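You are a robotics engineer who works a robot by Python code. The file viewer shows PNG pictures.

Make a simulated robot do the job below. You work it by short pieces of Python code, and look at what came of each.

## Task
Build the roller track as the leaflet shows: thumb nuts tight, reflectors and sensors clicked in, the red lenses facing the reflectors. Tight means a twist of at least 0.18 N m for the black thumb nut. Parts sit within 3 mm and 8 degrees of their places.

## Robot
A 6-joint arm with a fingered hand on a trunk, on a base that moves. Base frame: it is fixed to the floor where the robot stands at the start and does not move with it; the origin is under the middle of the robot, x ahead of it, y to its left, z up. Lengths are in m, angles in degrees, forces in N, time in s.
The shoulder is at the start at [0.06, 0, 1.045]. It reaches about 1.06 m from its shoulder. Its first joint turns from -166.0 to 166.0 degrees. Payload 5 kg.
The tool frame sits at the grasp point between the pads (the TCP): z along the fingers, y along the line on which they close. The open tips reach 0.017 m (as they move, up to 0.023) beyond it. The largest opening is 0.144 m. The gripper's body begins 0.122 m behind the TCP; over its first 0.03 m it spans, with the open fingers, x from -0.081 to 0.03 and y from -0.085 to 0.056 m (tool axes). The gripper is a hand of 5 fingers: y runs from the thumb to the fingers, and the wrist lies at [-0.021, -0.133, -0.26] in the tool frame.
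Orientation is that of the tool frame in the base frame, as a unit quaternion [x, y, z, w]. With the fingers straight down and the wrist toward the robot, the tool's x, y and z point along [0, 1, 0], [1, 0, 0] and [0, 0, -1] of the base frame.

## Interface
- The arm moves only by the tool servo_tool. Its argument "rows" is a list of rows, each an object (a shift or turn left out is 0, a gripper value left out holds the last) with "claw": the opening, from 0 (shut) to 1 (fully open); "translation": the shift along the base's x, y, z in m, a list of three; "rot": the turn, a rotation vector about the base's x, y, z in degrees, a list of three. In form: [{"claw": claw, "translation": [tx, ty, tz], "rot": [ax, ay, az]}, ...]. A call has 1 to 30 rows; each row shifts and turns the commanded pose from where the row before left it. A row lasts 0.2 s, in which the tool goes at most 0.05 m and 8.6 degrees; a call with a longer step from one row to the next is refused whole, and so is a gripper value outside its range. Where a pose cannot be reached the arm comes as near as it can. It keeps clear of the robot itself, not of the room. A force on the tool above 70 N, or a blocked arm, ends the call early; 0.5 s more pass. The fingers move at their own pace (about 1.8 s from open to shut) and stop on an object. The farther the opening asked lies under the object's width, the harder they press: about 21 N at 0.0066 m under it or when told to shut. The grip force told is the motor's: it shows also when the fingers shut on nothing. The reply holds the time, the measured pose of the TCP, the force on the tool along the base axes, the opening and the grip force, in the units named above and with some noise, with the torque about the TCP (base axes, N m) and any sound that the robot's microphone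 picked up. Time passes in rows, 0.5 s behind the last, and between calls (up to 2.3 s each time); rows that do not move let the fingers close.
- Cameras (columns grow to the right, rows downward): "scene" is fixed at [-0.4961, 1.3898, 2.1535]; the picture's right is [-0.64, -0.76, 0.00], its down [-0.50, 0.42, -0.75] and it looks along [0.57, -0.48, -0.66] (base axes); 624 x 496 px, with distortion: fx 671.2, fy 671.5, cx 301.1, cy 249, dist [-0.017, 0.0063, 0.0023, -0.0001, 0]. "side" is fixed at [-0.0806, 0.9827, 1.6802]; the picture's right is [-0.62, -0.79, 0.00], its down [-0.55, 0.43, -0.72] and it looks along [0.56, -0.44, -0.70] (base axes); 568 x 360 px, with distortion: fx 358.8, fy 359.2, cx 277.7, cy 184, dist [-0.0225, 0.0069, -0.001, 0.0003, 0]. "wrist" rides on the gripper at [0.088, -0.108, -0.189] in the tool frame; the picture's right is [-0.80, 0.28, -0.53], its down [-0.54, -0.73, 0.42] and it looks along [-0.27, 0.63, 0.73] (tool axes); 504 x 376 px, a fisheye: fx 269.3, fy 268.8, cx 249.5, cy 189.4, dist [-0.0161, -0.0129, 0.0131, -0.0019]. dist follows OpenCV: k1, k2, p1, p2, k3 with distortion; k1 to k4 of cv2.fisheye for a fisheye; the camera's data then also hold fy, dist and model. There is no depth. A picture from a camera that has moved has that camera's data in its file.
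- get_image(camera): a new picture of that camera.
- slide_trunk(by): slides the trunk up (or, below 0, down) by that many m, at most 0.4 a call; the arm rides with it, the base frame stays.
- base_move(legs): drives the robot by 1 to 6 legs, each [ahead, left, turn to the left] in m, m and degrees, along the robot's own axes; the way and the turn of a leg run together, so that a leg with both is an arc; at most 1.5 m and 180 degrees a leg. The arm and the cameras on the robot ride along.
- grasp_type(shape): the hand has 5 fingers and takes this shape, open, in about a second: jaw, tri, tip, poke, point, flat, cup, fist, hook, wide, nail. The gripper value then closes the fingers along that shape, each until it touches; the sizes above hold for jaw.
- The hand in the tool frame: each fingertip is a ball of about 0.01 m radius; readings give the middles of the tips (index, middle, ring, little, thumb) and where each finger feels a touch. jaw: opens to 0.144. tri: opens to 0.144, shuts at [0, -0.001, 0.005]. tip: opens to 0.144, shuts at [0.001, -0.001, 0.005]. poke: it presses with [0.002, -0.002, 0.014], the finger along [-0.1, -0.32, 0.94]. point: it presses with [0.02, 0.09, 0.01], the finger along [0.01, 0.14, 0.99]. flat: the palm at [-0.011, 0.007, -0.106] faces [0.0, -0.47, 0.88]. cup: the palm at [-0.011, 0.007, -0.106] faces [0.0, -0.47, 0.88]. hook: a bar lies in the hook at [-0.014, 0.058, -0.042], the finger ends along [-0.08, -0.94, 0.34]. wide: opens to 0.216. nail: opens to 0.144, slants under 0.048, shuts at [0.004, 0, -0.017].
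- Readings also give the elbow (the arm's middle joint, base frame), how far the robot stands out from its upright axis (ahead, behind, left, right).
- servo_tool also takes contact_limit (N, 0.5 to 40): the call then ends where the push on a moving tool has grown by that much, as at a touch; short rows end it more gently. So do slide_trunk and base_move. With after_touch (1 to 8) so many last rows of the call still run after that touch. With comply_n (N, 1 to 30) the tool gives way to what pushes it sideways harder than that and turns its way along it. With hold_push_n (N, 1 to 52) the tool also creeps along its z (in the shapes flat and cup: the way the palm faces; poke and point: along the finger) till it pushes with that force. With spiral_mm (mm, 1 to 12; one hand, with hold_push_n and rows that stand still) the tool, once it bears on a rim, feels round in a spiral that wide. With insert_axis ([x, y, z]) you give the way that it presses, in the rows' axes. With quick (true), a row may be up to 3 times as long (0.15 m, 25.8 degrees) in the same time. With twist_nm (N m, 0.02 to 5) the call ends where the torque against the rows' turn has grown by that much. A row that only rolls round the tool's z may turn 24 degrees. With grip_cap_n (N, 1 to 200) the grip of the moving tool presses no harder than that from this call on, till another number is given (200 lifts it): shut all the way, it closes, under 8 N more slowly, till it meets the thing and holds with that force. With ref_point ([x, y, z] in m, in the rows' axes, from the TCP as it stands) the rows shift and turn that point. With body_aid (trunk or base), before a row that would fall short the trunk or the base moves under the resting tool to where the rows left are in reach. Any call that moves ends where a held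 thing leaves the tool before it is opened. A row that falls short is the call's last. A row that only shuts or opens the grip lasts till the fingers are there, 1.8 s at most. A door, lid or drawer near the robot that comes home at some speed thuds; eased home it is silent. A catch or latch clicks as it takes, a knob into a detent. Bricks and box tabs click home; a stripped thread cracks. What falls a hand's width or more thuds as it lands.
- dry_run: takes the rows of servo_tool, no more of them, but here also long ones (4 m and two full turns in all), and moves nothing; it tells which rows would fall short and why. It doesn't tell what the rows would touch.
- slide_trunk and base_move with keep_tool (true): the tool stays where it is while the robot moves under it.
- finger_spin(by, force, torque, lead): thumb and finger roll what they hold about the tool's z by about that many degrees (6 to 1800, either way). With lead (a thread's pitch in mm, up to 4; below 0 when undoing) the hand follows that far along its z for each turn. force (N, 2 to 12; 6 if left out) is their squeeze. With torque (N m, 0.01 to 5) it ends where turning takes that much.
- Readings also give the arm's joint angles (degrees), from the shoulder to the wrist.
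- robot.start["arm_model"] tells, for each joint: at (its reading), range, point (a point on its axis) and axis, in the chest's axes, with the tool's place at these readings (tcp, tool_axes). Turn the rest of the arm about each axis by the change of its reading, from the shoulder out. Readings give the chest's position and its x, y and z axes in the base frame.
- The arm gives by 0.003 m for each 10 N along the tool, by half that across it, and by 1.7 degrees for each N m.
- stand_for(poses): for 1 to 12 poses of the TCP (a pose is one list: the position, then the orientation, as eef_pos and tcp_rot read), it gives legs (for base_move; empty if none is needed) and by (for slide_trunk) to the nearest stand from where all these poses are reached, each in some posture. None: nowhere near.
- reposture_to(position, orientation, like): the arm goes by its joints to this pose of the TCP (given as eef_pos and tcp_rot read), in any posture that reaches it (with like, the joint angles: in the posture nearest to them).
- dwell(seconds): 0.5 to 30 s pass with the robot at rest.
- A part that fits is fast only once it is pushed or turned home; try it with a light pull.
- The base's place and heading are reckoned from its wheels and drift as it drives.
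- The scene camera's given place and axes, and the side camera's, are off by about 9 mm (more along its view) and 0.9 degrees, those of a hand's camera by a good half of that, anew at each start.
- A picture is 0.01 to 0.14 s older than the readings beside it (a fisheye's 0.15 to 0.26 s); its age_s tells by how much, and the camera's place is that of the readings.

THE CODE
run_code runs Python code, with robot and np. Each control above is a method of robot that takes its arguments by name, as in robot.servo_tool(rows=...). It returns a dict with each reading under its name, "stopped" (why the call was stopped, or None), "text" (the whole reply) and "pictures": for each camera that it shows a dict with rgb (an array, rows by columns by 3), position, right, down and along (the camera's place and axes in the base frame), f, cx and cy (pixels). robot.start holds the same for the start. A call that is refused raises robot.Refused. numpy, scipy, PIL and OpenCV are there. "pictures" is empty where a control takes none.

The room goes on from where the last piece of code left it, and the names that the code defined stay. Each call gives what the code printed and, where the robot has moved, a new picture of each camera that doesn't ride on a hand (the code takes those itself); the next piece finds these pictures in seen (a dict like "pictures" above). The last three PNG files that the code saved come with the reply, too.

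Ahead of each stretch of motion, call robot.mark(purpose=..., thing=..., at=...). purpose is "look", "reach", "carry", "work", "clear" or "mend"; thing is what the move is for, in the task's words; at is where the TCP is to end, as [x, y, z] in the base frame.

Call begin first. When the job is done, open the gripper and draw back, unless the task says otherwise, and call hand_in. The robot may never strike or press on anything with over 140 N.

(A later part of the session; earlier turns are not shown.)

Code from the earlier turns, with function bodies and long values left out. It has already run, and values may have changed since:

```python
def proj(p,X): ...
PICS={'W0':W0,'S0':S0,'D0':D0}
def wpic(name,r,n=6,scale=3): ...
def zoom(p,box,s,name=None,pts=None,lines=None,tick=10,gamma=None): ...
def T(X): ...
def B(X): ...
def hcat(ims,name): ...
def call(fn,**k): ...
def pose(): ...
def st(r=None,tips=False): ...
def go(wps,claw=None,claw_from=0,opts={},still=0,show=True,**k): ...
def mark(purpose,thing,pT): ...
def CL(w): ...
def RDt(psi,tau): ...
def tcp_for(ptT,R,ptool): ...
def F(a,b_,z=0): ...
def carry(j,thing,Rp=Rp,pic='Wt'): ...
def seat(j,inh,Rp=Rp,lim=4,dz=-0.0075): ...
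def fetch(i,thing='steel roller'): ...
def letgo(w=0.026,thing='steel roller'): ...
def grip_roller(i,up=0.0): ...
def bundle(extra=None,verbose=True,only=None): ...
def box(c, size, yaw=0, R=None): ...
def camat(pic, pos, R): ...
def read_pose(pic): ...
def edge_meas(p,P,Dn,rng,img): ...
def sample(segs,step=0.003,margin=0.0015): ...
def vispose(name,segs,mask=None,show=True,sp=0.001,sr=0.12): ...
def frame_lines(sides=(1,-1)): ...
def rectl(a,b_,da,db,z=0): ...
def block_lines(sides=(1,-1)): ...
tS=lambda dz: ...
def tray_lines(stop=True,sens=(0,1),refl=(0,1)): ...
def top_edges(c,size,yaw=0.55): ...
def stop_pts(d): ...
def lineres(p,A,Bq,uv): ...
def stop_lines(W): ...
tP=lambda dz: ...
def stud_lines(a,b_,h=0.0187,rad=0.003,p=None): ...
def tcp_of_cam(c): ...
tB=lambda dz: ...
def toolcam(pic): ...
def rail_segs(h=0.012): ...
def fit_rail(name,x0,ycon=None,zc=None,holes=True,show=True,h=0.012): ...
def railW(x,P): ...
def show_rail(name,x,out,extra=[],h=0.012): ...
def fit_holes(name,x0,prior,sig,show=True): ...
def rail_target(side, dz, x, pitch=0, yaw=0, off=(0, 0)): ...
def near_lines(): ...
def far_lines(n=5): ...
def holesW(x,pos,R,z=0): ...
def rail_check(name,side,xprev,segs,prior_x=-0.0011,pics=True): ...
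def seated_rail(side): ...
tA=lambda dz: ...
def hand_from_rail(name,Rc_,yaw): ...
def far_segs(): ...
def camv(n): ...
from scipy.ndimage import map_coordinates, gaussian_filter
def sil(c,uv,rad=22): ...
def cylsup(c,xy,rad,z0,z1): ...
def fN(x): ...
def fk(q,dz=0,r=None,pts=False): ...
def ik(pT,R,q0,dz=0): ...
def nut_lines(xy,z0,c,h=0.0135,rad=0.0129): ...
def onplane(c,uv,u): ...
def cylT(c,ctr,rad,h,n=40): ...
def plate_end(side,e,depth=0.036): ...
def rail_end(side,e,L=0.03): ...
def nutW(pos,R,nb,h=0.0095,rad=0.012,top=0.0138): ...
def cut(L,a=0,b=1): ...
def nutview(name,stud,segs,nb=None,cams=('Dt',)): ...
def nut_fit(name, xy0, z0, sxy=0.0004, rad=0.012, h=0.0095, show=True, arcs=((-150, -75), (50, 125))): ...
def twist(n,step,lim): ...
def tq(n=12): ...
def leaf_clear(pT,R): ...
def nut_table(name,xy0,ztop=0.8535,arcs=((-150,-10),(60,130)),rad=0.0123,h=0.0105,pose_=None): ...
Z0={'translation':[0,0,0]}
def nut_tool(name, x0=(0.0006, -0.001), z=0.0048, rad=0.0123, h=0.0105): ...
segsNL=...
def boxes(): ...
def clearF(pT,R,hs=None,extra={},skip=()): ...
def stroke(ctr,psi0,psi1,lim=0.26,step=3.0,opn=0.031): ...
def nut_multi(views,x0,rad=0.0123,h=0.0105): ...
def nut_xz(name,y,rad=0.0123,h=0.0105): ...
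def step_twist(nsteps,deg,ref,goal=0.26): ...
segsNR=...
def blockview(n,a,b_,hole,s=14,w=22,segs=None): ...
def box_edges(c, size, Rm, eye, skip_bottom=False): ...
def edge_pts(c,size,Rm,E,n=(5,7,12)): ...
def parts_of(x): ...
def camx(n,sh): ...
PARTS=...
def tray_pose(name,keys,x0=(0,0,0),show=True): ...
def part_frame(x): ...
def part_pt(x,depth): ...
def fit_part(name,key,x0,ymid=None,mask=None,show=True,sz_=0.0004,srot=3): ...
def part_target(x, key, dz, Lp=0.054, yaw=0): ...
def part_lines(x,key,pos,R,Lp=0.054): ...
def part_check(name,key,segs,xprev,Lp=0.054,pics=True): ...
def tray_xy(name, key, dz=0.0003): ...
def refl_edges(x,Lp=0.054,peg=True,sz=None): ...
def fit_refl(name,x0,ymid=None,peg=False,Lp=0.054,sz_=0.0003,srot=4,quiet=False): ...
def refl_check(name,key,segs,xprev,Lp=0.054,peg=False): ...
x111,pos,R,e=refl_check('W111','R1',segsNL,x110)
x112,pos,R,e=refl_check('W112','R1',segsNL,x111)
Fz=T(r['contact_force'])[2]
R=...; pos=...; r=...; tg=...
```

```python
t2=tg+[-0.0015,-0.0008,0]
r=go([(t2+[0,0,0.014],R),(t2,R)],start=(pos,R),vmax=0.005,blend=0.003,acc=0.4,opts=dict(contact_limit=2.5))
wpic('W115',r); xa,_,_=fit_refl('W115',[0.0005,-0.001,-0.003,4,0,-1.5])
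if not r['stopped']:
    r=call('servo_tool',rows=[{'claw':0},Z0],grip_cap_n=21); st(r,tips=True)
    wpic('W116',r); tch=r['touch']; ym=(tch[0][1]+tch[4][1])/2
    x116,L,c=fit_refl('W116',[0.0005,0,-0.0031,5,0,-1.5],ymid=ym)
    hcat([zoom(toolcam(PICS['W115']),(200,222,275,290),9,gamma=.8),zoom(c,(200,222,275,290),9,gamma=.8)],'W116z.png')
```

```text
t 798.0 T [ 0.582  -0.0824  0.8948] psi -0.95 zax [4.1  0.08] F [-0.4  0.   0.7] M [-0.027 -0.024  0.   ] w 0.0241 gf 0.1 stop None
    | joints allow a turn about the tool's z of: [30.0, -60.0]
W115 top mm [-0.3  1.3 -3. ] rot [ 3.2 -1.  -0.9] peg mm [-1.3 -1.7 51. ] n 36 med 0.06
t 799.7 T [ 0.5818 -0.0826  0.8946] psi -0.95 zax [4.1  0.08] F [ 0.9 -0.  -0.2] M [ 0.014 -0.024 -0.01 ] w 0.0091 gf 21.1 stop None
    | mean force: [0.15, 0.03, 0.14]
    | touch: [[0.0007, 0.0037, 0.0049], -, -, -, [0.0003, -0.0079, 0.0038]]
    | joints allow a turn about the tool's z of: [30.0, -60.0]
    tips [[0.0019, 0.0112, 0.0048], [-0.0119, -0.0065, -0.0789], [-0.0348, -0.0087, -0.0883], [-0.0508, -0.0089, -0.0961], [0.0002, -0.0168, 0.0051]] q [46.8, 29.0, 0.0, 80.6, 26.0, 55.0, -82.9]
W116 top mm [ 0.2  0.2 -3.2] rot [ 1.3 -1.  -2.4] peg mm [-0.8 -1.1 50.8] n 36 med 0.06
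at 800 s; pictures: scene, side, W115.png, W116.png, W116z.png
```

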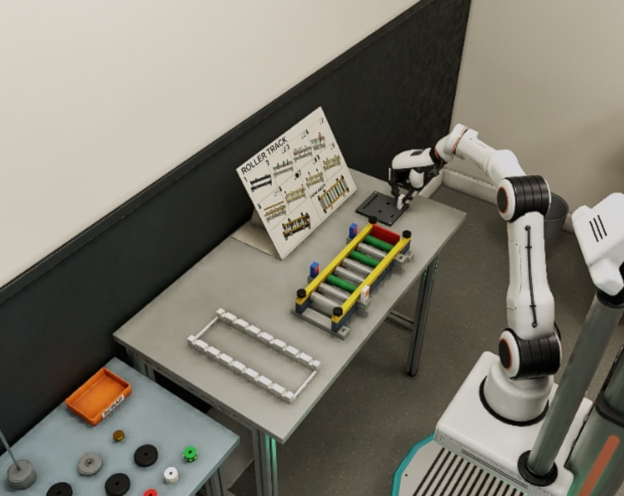

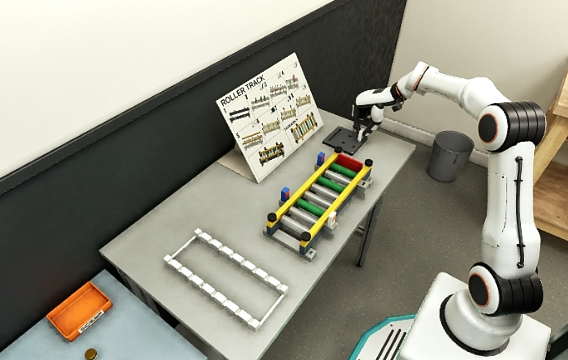

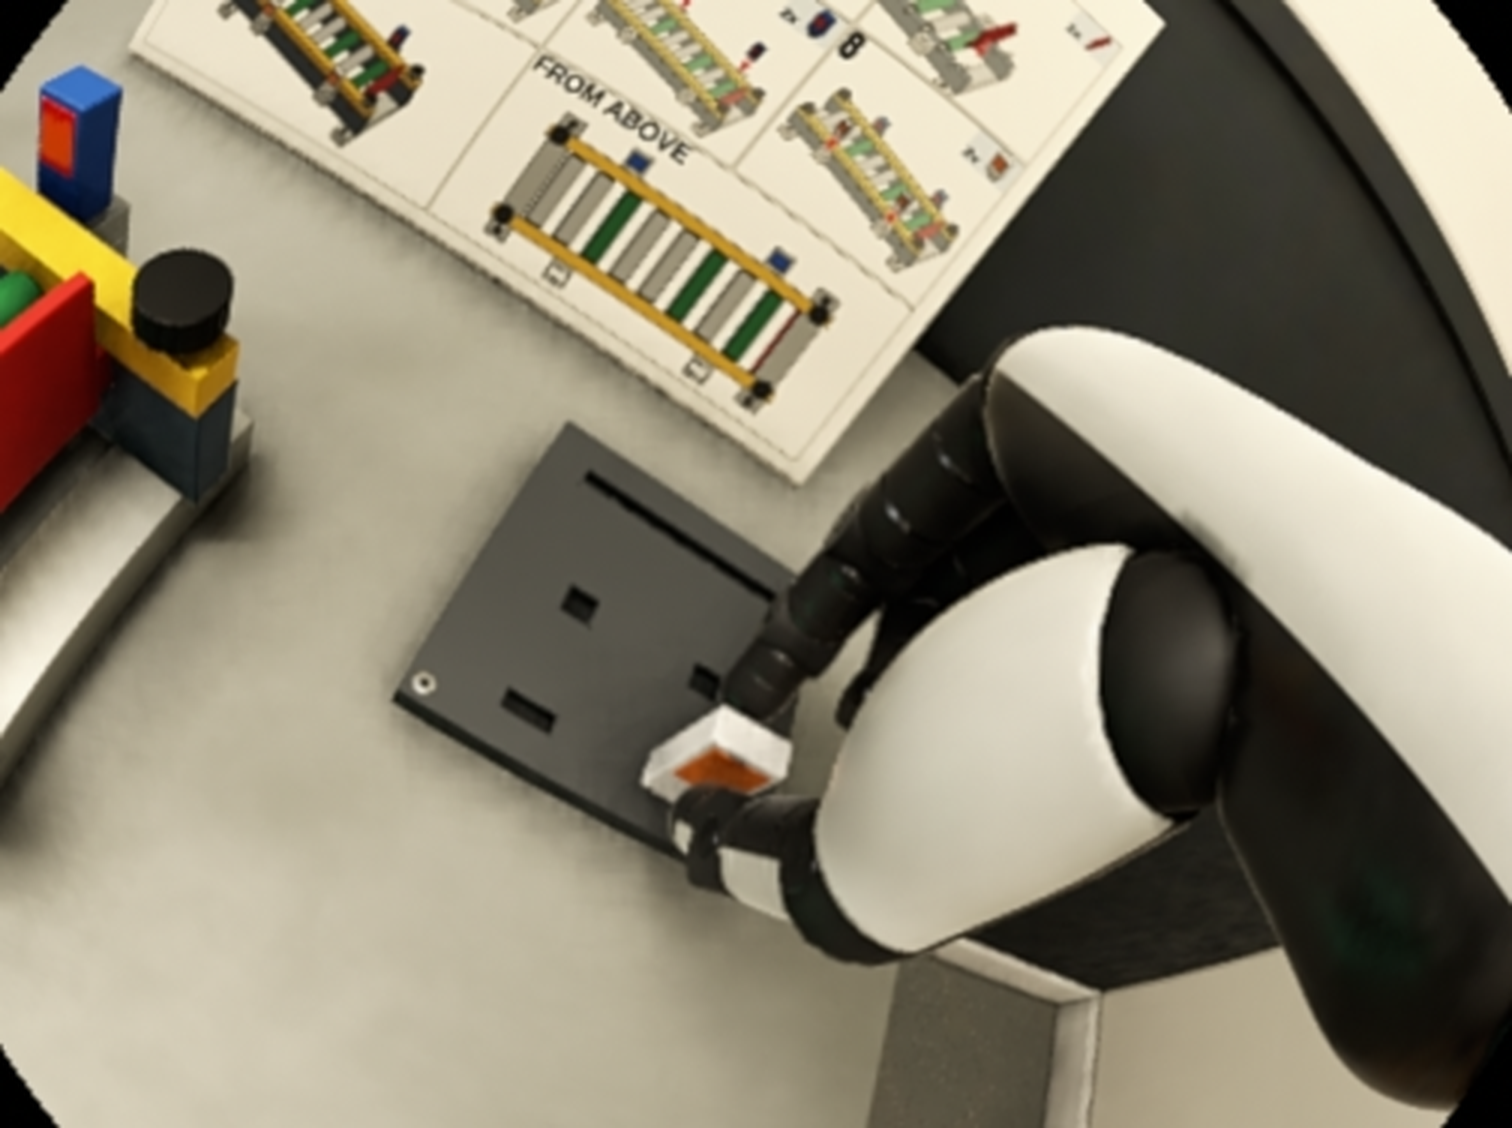

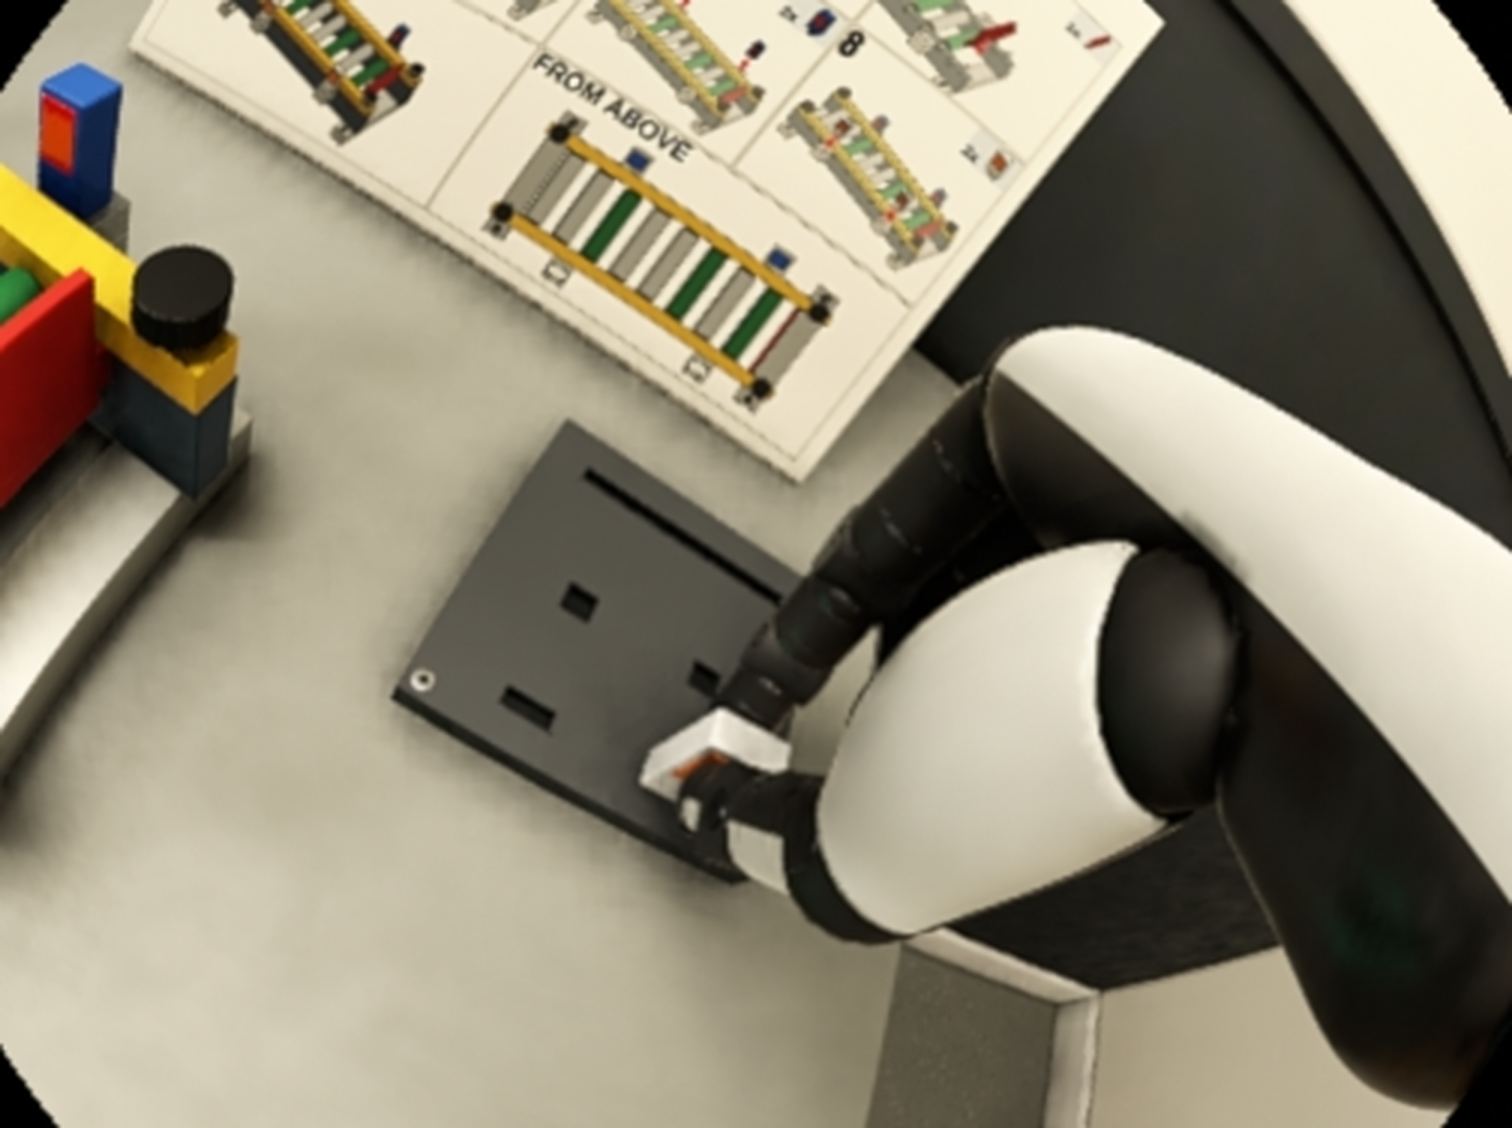

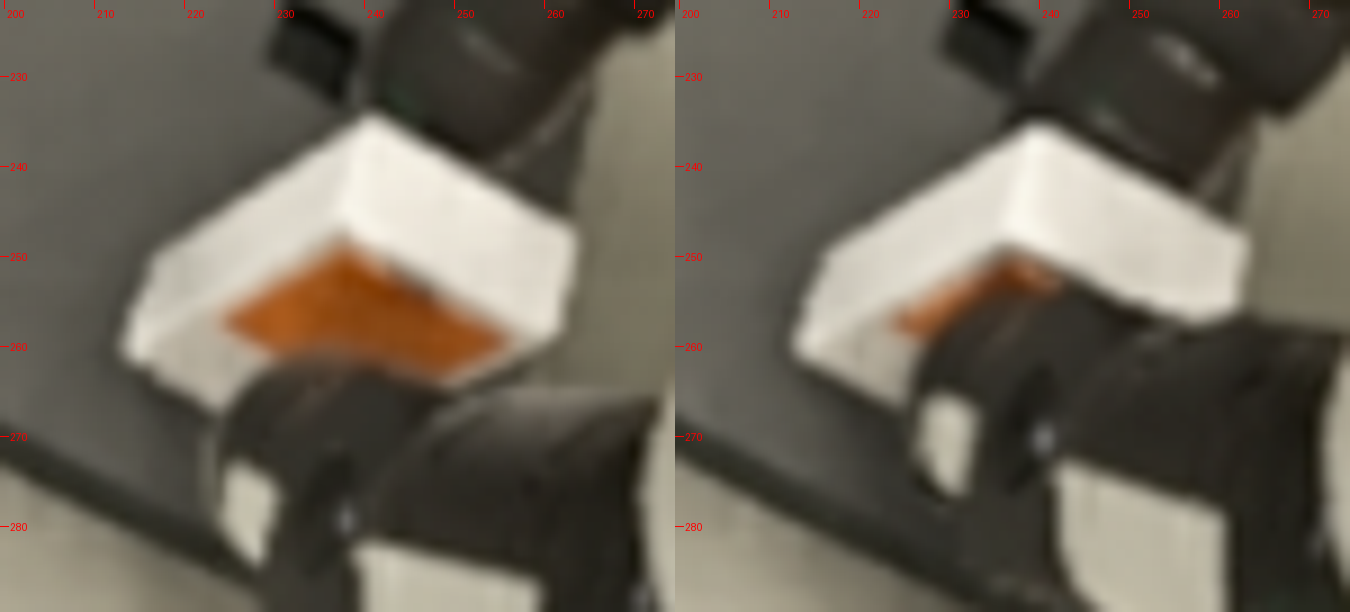

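```python
xr=x116.copy(); xr[3]=1.8
tT,Rt=part_target(xr,'R2',0.008); tT=tT+[0.0022,-0.001,0]; print(tT,clearF(tT-[0,0,0.021],Rt))
mark('carry','white reflector 2',tT)
p0=T(pose()[0])
wps=[(p0+[0,0,0.022],None),(np.array([p0[0],p0[1],0.997]),None),(np.array([tT[0],tT[1],0.997]),Rt),(tT,Rt)]
r=go(wps,vmax=[0.007,0.03,0.04,0.012],blend=[0.002,0.045,0.018])
x117,pos,R,e=refl_check('W117','R2',segsNR,xr)
hl=[rectl(-0.0792,-0.11,0.0035,0.0085)]
p=camv('W117'); hcat([zoom(p,(200,250,236,286),14,lines=hl,gamma=1.0),zoom(p,(200,250,236,286),14,gamma=1.6)],'zoom117.png')
```

```text
[0.4467 0.1714 0.9581] (0.0067, 'rail-1', [0.0, 0.029, 0.006])
t 804.4 T [0.4469 0.1722 0.9572] psi -1.85 zax [1.95 1.02] F [-0.4  0.2 -0.1] M [0.023 0.046 0.01 ] w 0.0091 gf 21.2 stop None
    | touch: [[0.0012, 0.0035, 0.0044], -, -, -, [0.0001, -0.0076, 0.0038]]
    | joints allow a turn about the tool's z of: [10.0, -90.0]
W117 n 104 med 0.1 shift mm [ 0.85 -0.32  0.11] deg [-0.   -0.01  0.01] TCP [0.4476 0.1723 0.9571]
W117 top mm [ 0.2  0.2 -3.3] rot [ 1.2 -1.3 -2.5] peg mm [-1.1 -0.9 50.7] n 36 med 0.07
peg tip - hole mm [ 3.9 -0.4  7.1] lean deg (v,u) [-0.7  0.3] yaw 0.0 top z 0.9604
at 804 s; pictures: scene, side, W117.png, W117z.png, zoom117.png
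```

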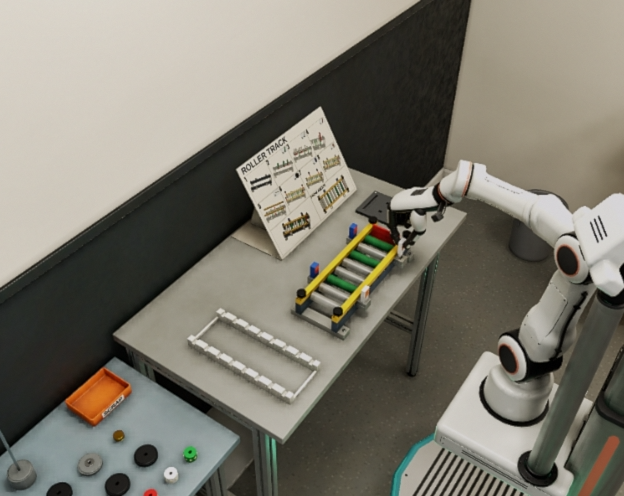

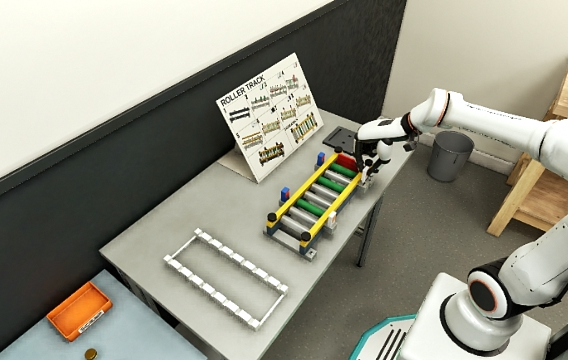

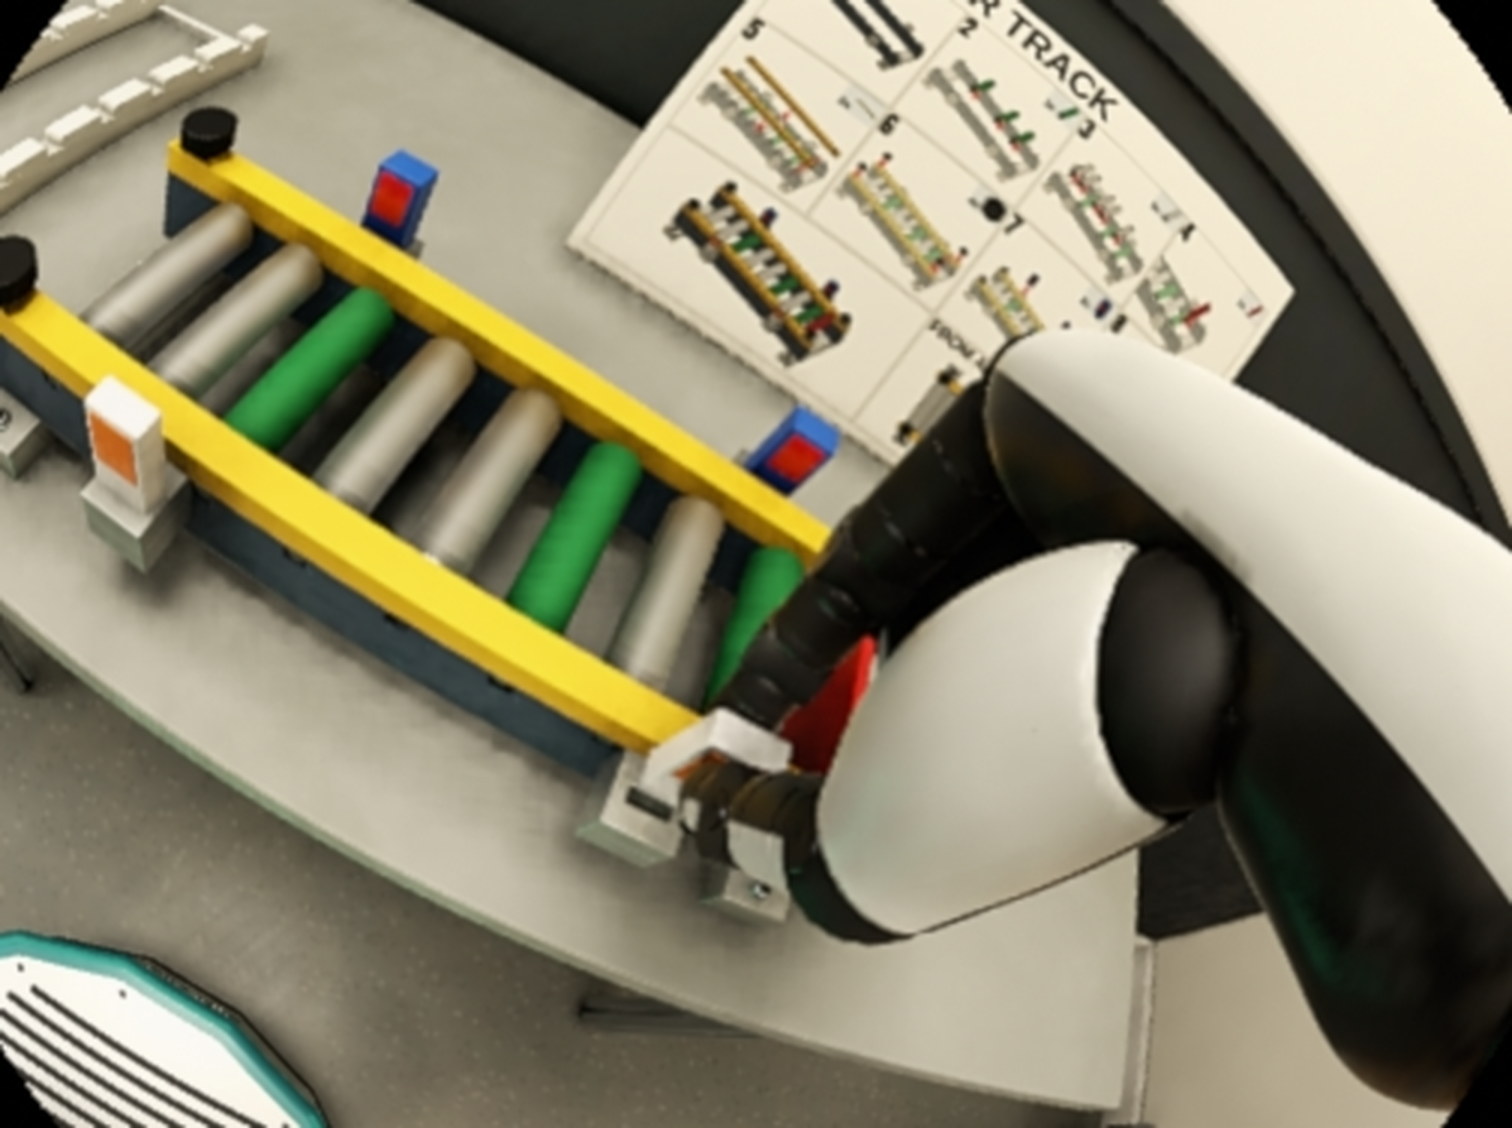

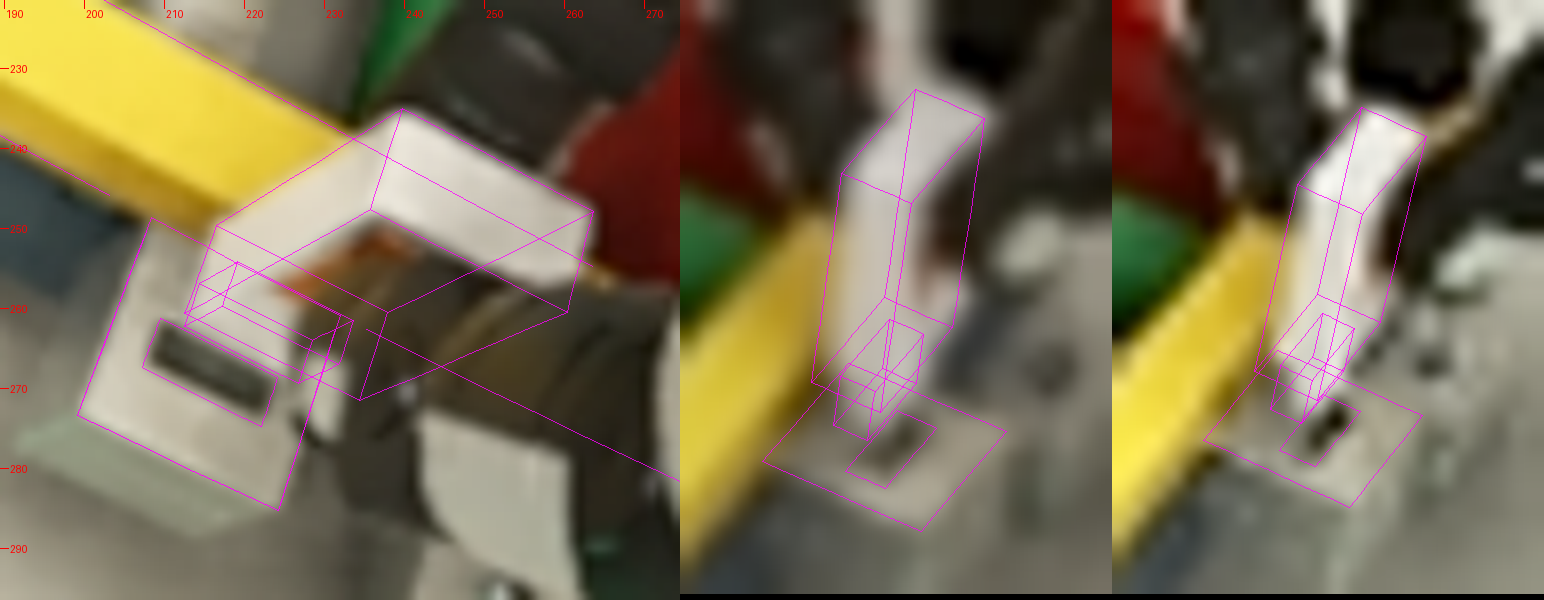

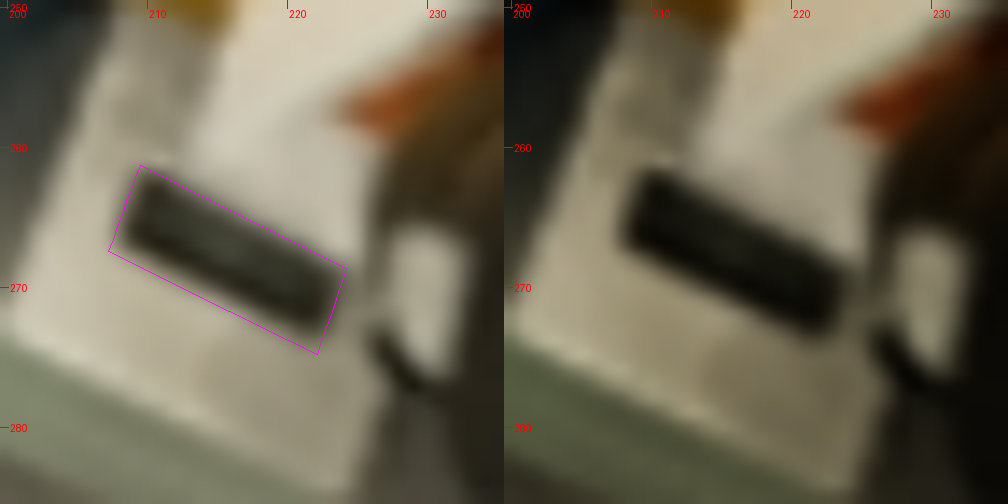

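```python
pT=T(pos); d=np.array([-0.002,-0.0003,0])
mark('work','white reflector 2',pT+d-[0,0,0.021])
r=go([(pT+d+[0,0,-0.004],R),(pT+d+[0,0,-0.007],R)],start=(pos,R),vmax=[0.002,0.0015],wmax=1.0,blend=0.001,acc=0.5,opts=dict(contact_limit=3))
x118,pos,R,e=refl_check('W118','R2',segsNR,x117)
p=camv('W118'); hcat([zoom(p,(200,250,236,286),14,lines=hl,gamma=1.0),zoom(p,(200,250,236,286),14,gamma=1.6)],'zoom118.png')
```

```text
t 806.0 T [0.445  0.1719 0.9494] psi -1.85 zax [1.95 1.02] F [-0.7  0.2  0. ] M [-0.005 -0.019  0.02 ] w 0.0091 gf 20.7 stop None
    | touch: [[0.0012, 0.0042, 0.0045], -, -, -, [-0.0003, -0.008, 0.0035]]
    | joints allow a turn about the tool's z of: [10.0, -90.0]
W118 n 104 med 0.09 shift mm [ 0.7  -0.4   0.09] deg [-0.   -0.    0.01] TCP [0.4458 0.1718 0.9496]
W118 top mm [ 0.2  0.1 -3.3] rot [ 0.9 -1.4 -2.7] peg mm [-1.1 -0.7 50.7] n 36 med 0.06
peg tip - hole mm [ 2.3 -1.  -0.4] lean deg (v,u) [-1.   0.4] yaw 0.2 top z 0.9529
at 806 s; pictures: scene, side, W118.png, W118z.png, zoom118.png
```

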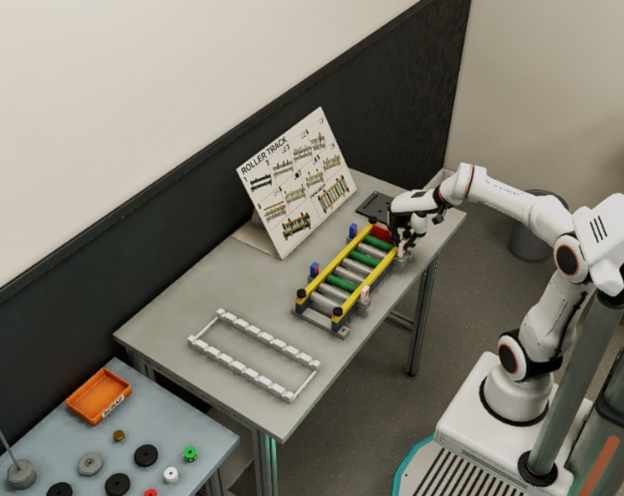

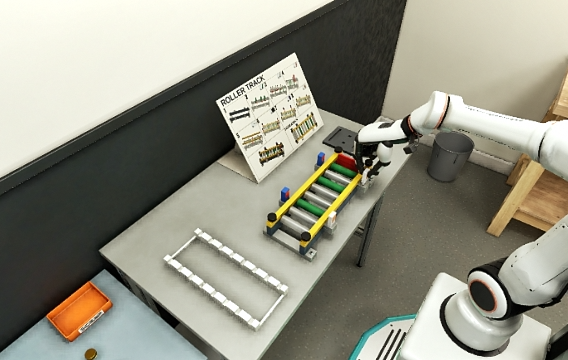

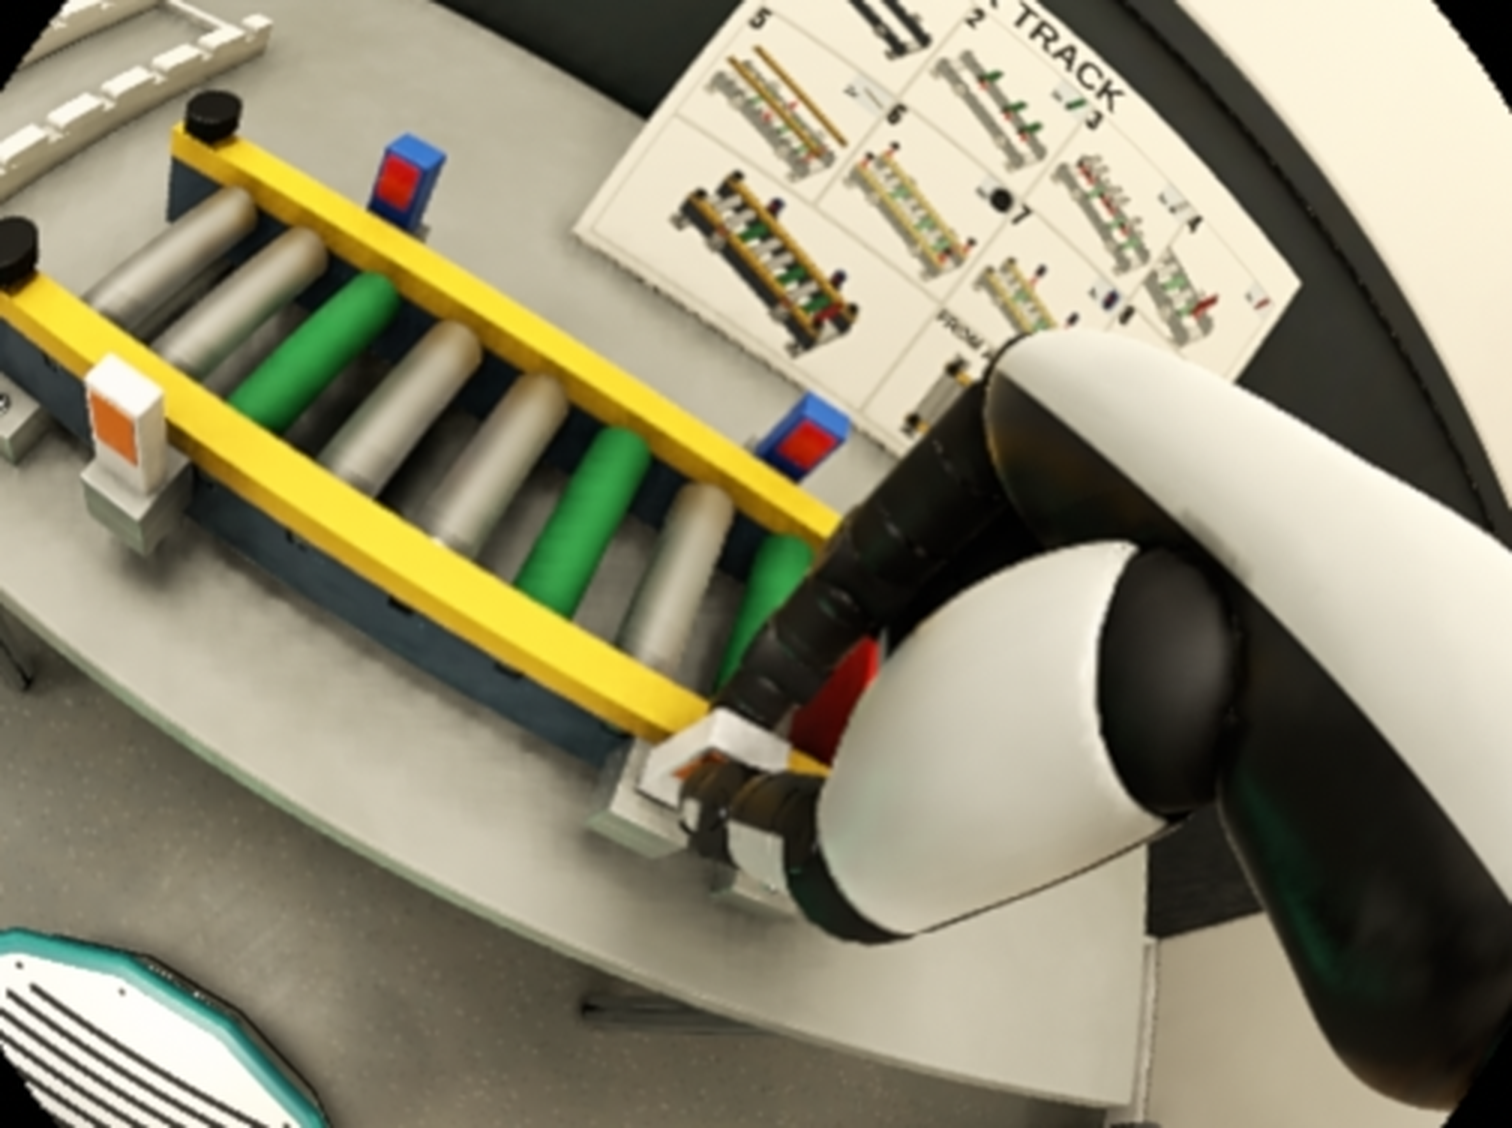

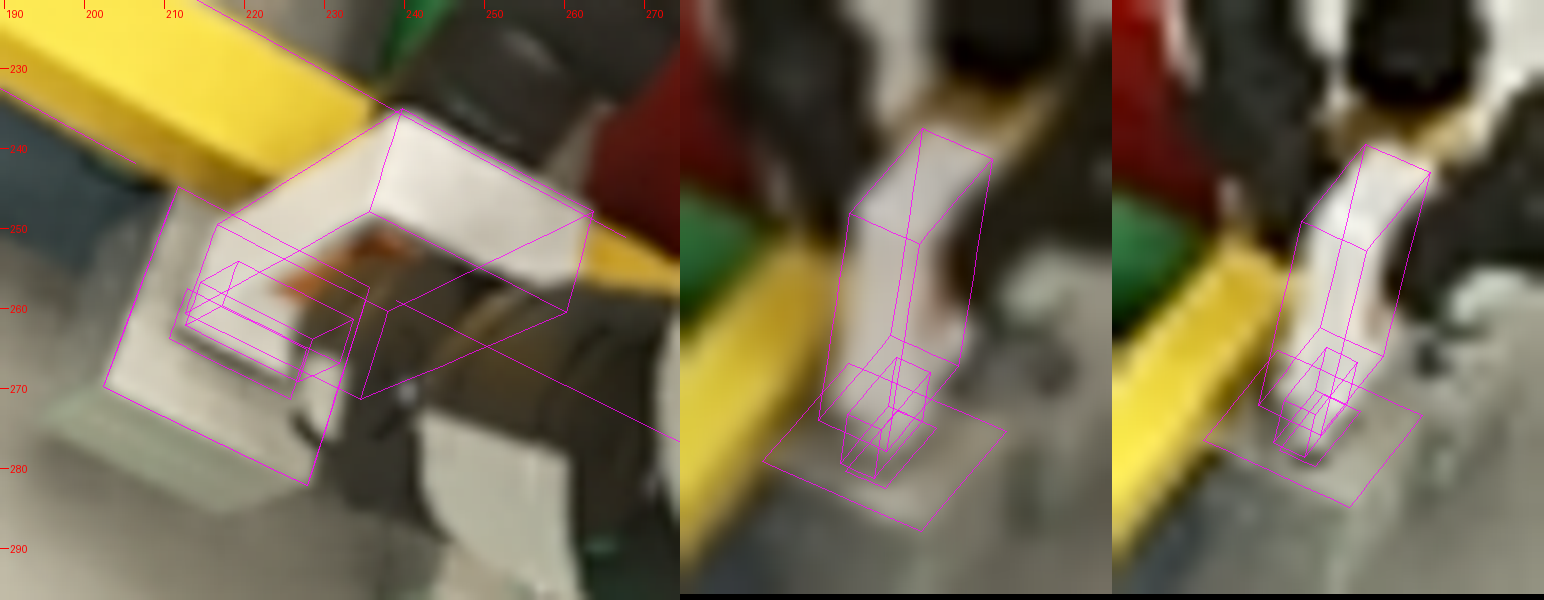

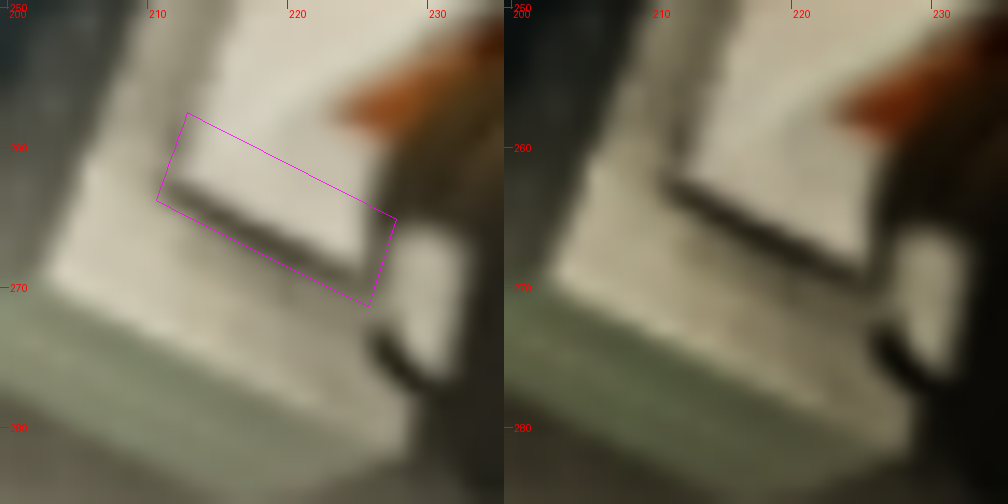

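```python
rows=[{'translation':list(map(float,B(np.array([-0.0004,0,-0.0006]))))}]+[{'translation':[0,0,-0.001]}]*9
r=call('servo_tool',rows=rows,contact_limit=4); st(r)
if not r['stopped']:
    r=call('servo_tool',rows=[{'translation':[0,0,-0.001]}]*15+[Z0],contact_limit=15); st(r)
x119,pos,R,e=refl_check('W119','R2',segsNR,x118)
```

```text
t 807.9 T [0.4441 0.1721 0.9465] psi -1.85 zax [1.95 1.02] F [0.8 0.7 2.7] M [-0.012  0.034  0.06 ] w 0.0088 gf 21.4 stop stopped in row 7: the force on the tool changed by as much as was asked; the commanded pose now lies on the row's line, as far along as the tool got
    | touch: [[0.0002, 0.0043, 0.0048], -, -, -, [-0.0004, -0.0074, 0.0038]]
    | joints allow a turn about the tool's z of: [10.0, -90.0]
    | stopped in row 7: the force on the tool changed by as much as was asked; the commanded pose now lies on the row's line, as far along as the tool got
W119 n 103 med 0.1 shift mm [ 1.15 -1.23 -0.27] deg [-0.01  0.    0.01] TCP [0.4454 0.1717 0.9468]
W119 top mm [ 0.2  2.  -3.4] rot [ 3.2 -0.8 -3.6] peg mm [-0.7 -0.9 50.5] n 36 med 0.05
peg tip - hole mm [ 1.7 -0.6 -3. ] lean deg (v,u) [ 1.2 -0.3] yaw 1.2 top z 0.9502
at 808 s; pictures: scene, side, W119.png, W119z.png
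```

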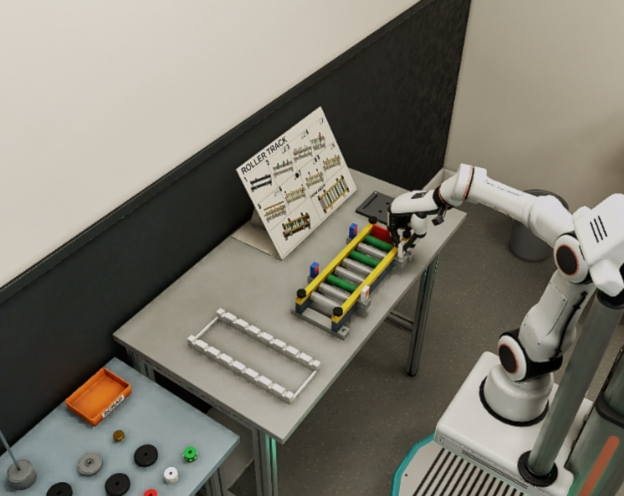

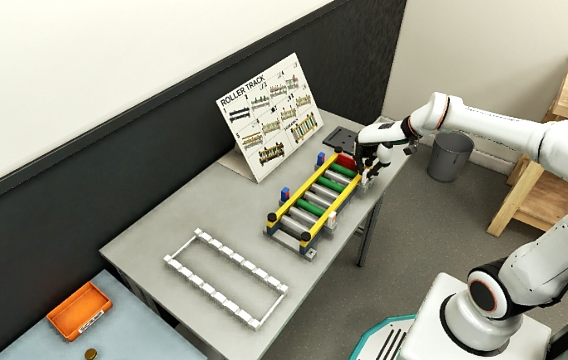

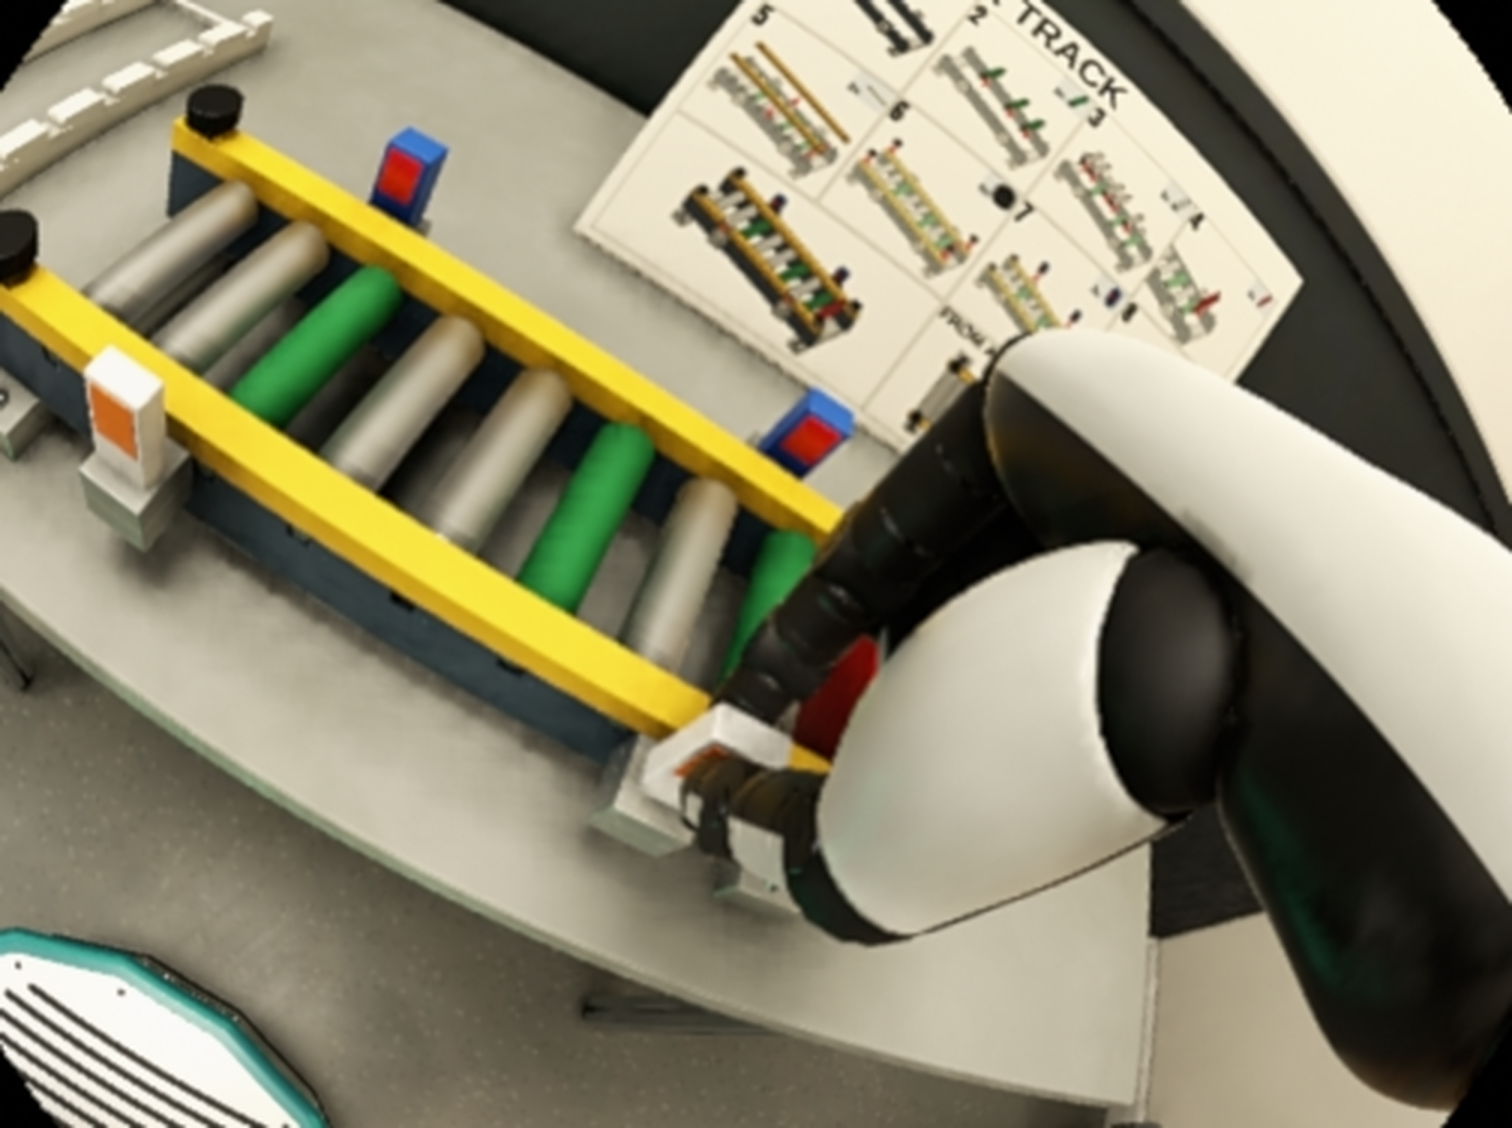

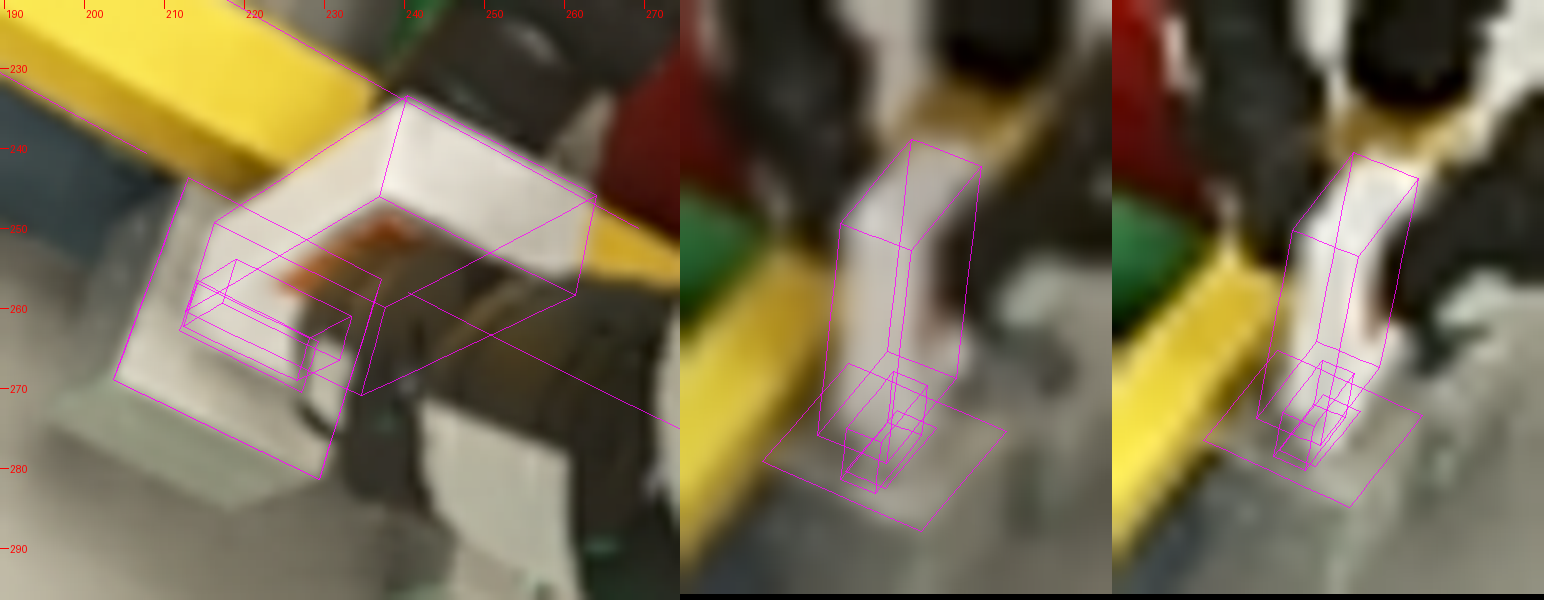

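```python
p=camv('W119'); h1=[rectl(-0.0792,0.09,0.0035,0.0085)]
hcat([zoom(p,(202,250,234,282),12,lines=hl,gamma=1.3),zoom(p,(202,250,234,282),12,gamma=1.6),zoom(camv('W111'),(201,252,233,284),12,lines=h1,gamma=1.3),zoom(camv('W111'),(201,252,233,284),12,gamma=1.6)],'zoom119.png')
def prof(name,b_):
    p=camv(name); img=p['rgb'].astype(float).mean(2); out=[]
    s=np.arange(-0.008,0.0011,0.0005)
    for a in s:
        P=np.array([B(F(-0.0792+a,b_+t,0)) if abs(F(0,0,0)[2]-0.8993)<1e-3 else B(F(-0.0792+a,b_+t,0.8993)) for t in np.linspace(-0.004,0.005,10)]); uv=proj(p,P)
        out.append(map_coordinates(img,[uv[:,1],uv[:,0]],order=3).mean())
    print(name,'v',np.round(out).astype(int))
    out=[]
    for t in np.arange(0.013,0.0039,-0.0005):
        P=np.array([B(F(-0.0792+a,b_+t,0)) if abs(F(0,0,0)[2]-0.8993)<1e-3 else B(F(-0.0792+a,b_+t,0.8993)) for a in np.linspace(-0.002,0.000,4)]); uv=proj(p,P)
        out.append(map_coordinates(img,[uv[:,1],uv[:,0]],order=3).mean())
    print(name,'u',np.round(out).astype(int))
for n,b_ in (('W107',0.09),('W108',0.09),('W110',0.09),('W111',0.09),('W117',-0.11),('W118',-0.11),('W119',-0.11)): prof(n,b_)
```

```text
W107 v [135 136 139 142 145 146 144 138 127 109  87  64  43  28  22  25  41  69 104]
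W107 u [141 147 147 146 145 144 141 130 111  88  67  52  42  39  37  36  36  37  36]
W108 v [142 138 133 127 121 116 110 101  93  93 104 126 149 167 177 181 182 182 184]
W108 u [115 119 119 117 116 116 121 131 144 155 162 168 173 177 180 181 182 182 182]
W110 v [134 127 121 114 109 103  97  95 101 116 136 155 168 176 179 180 181 183 184]
W110 u [123 127 127 126 123 120 116 112 109 112 125 143 158 168 174 178 182 184 186]
W111 v [141 137 131 125 119 113 106 100  99 107 123 142 158 169 174 177 179 181 183]
W111 u [134 136 136 135 133 130 126 119 111 108 116 133 148 159 165 167 169 170 172]
W117 v [159 160 161 162 164 166 168 167 160 144 118  86  57  38  35  41  49  53  54]
W117 u [164 174 176 177 178 179 176 164 144 116  86  61  47  42  42  42  41  41  42]
W118 v [162 159 153 146 140 135 132 127 117 101  83  76  90 121 154 178 189 193 193]
W118 u [158 164 166 165 164 161 156 148 138 130 130 134 140 144 145 144 145 146 146]
W119 v [149 143 137 131 126 120 116 115 123 140 161 179 189 194 196 198 199 200 200]
W119 u [140 145 146 143 139 136 135 137 143 154 164 173 179 183 186 188 190 193 195]
at 808 s; pictures: zoom119.png
```

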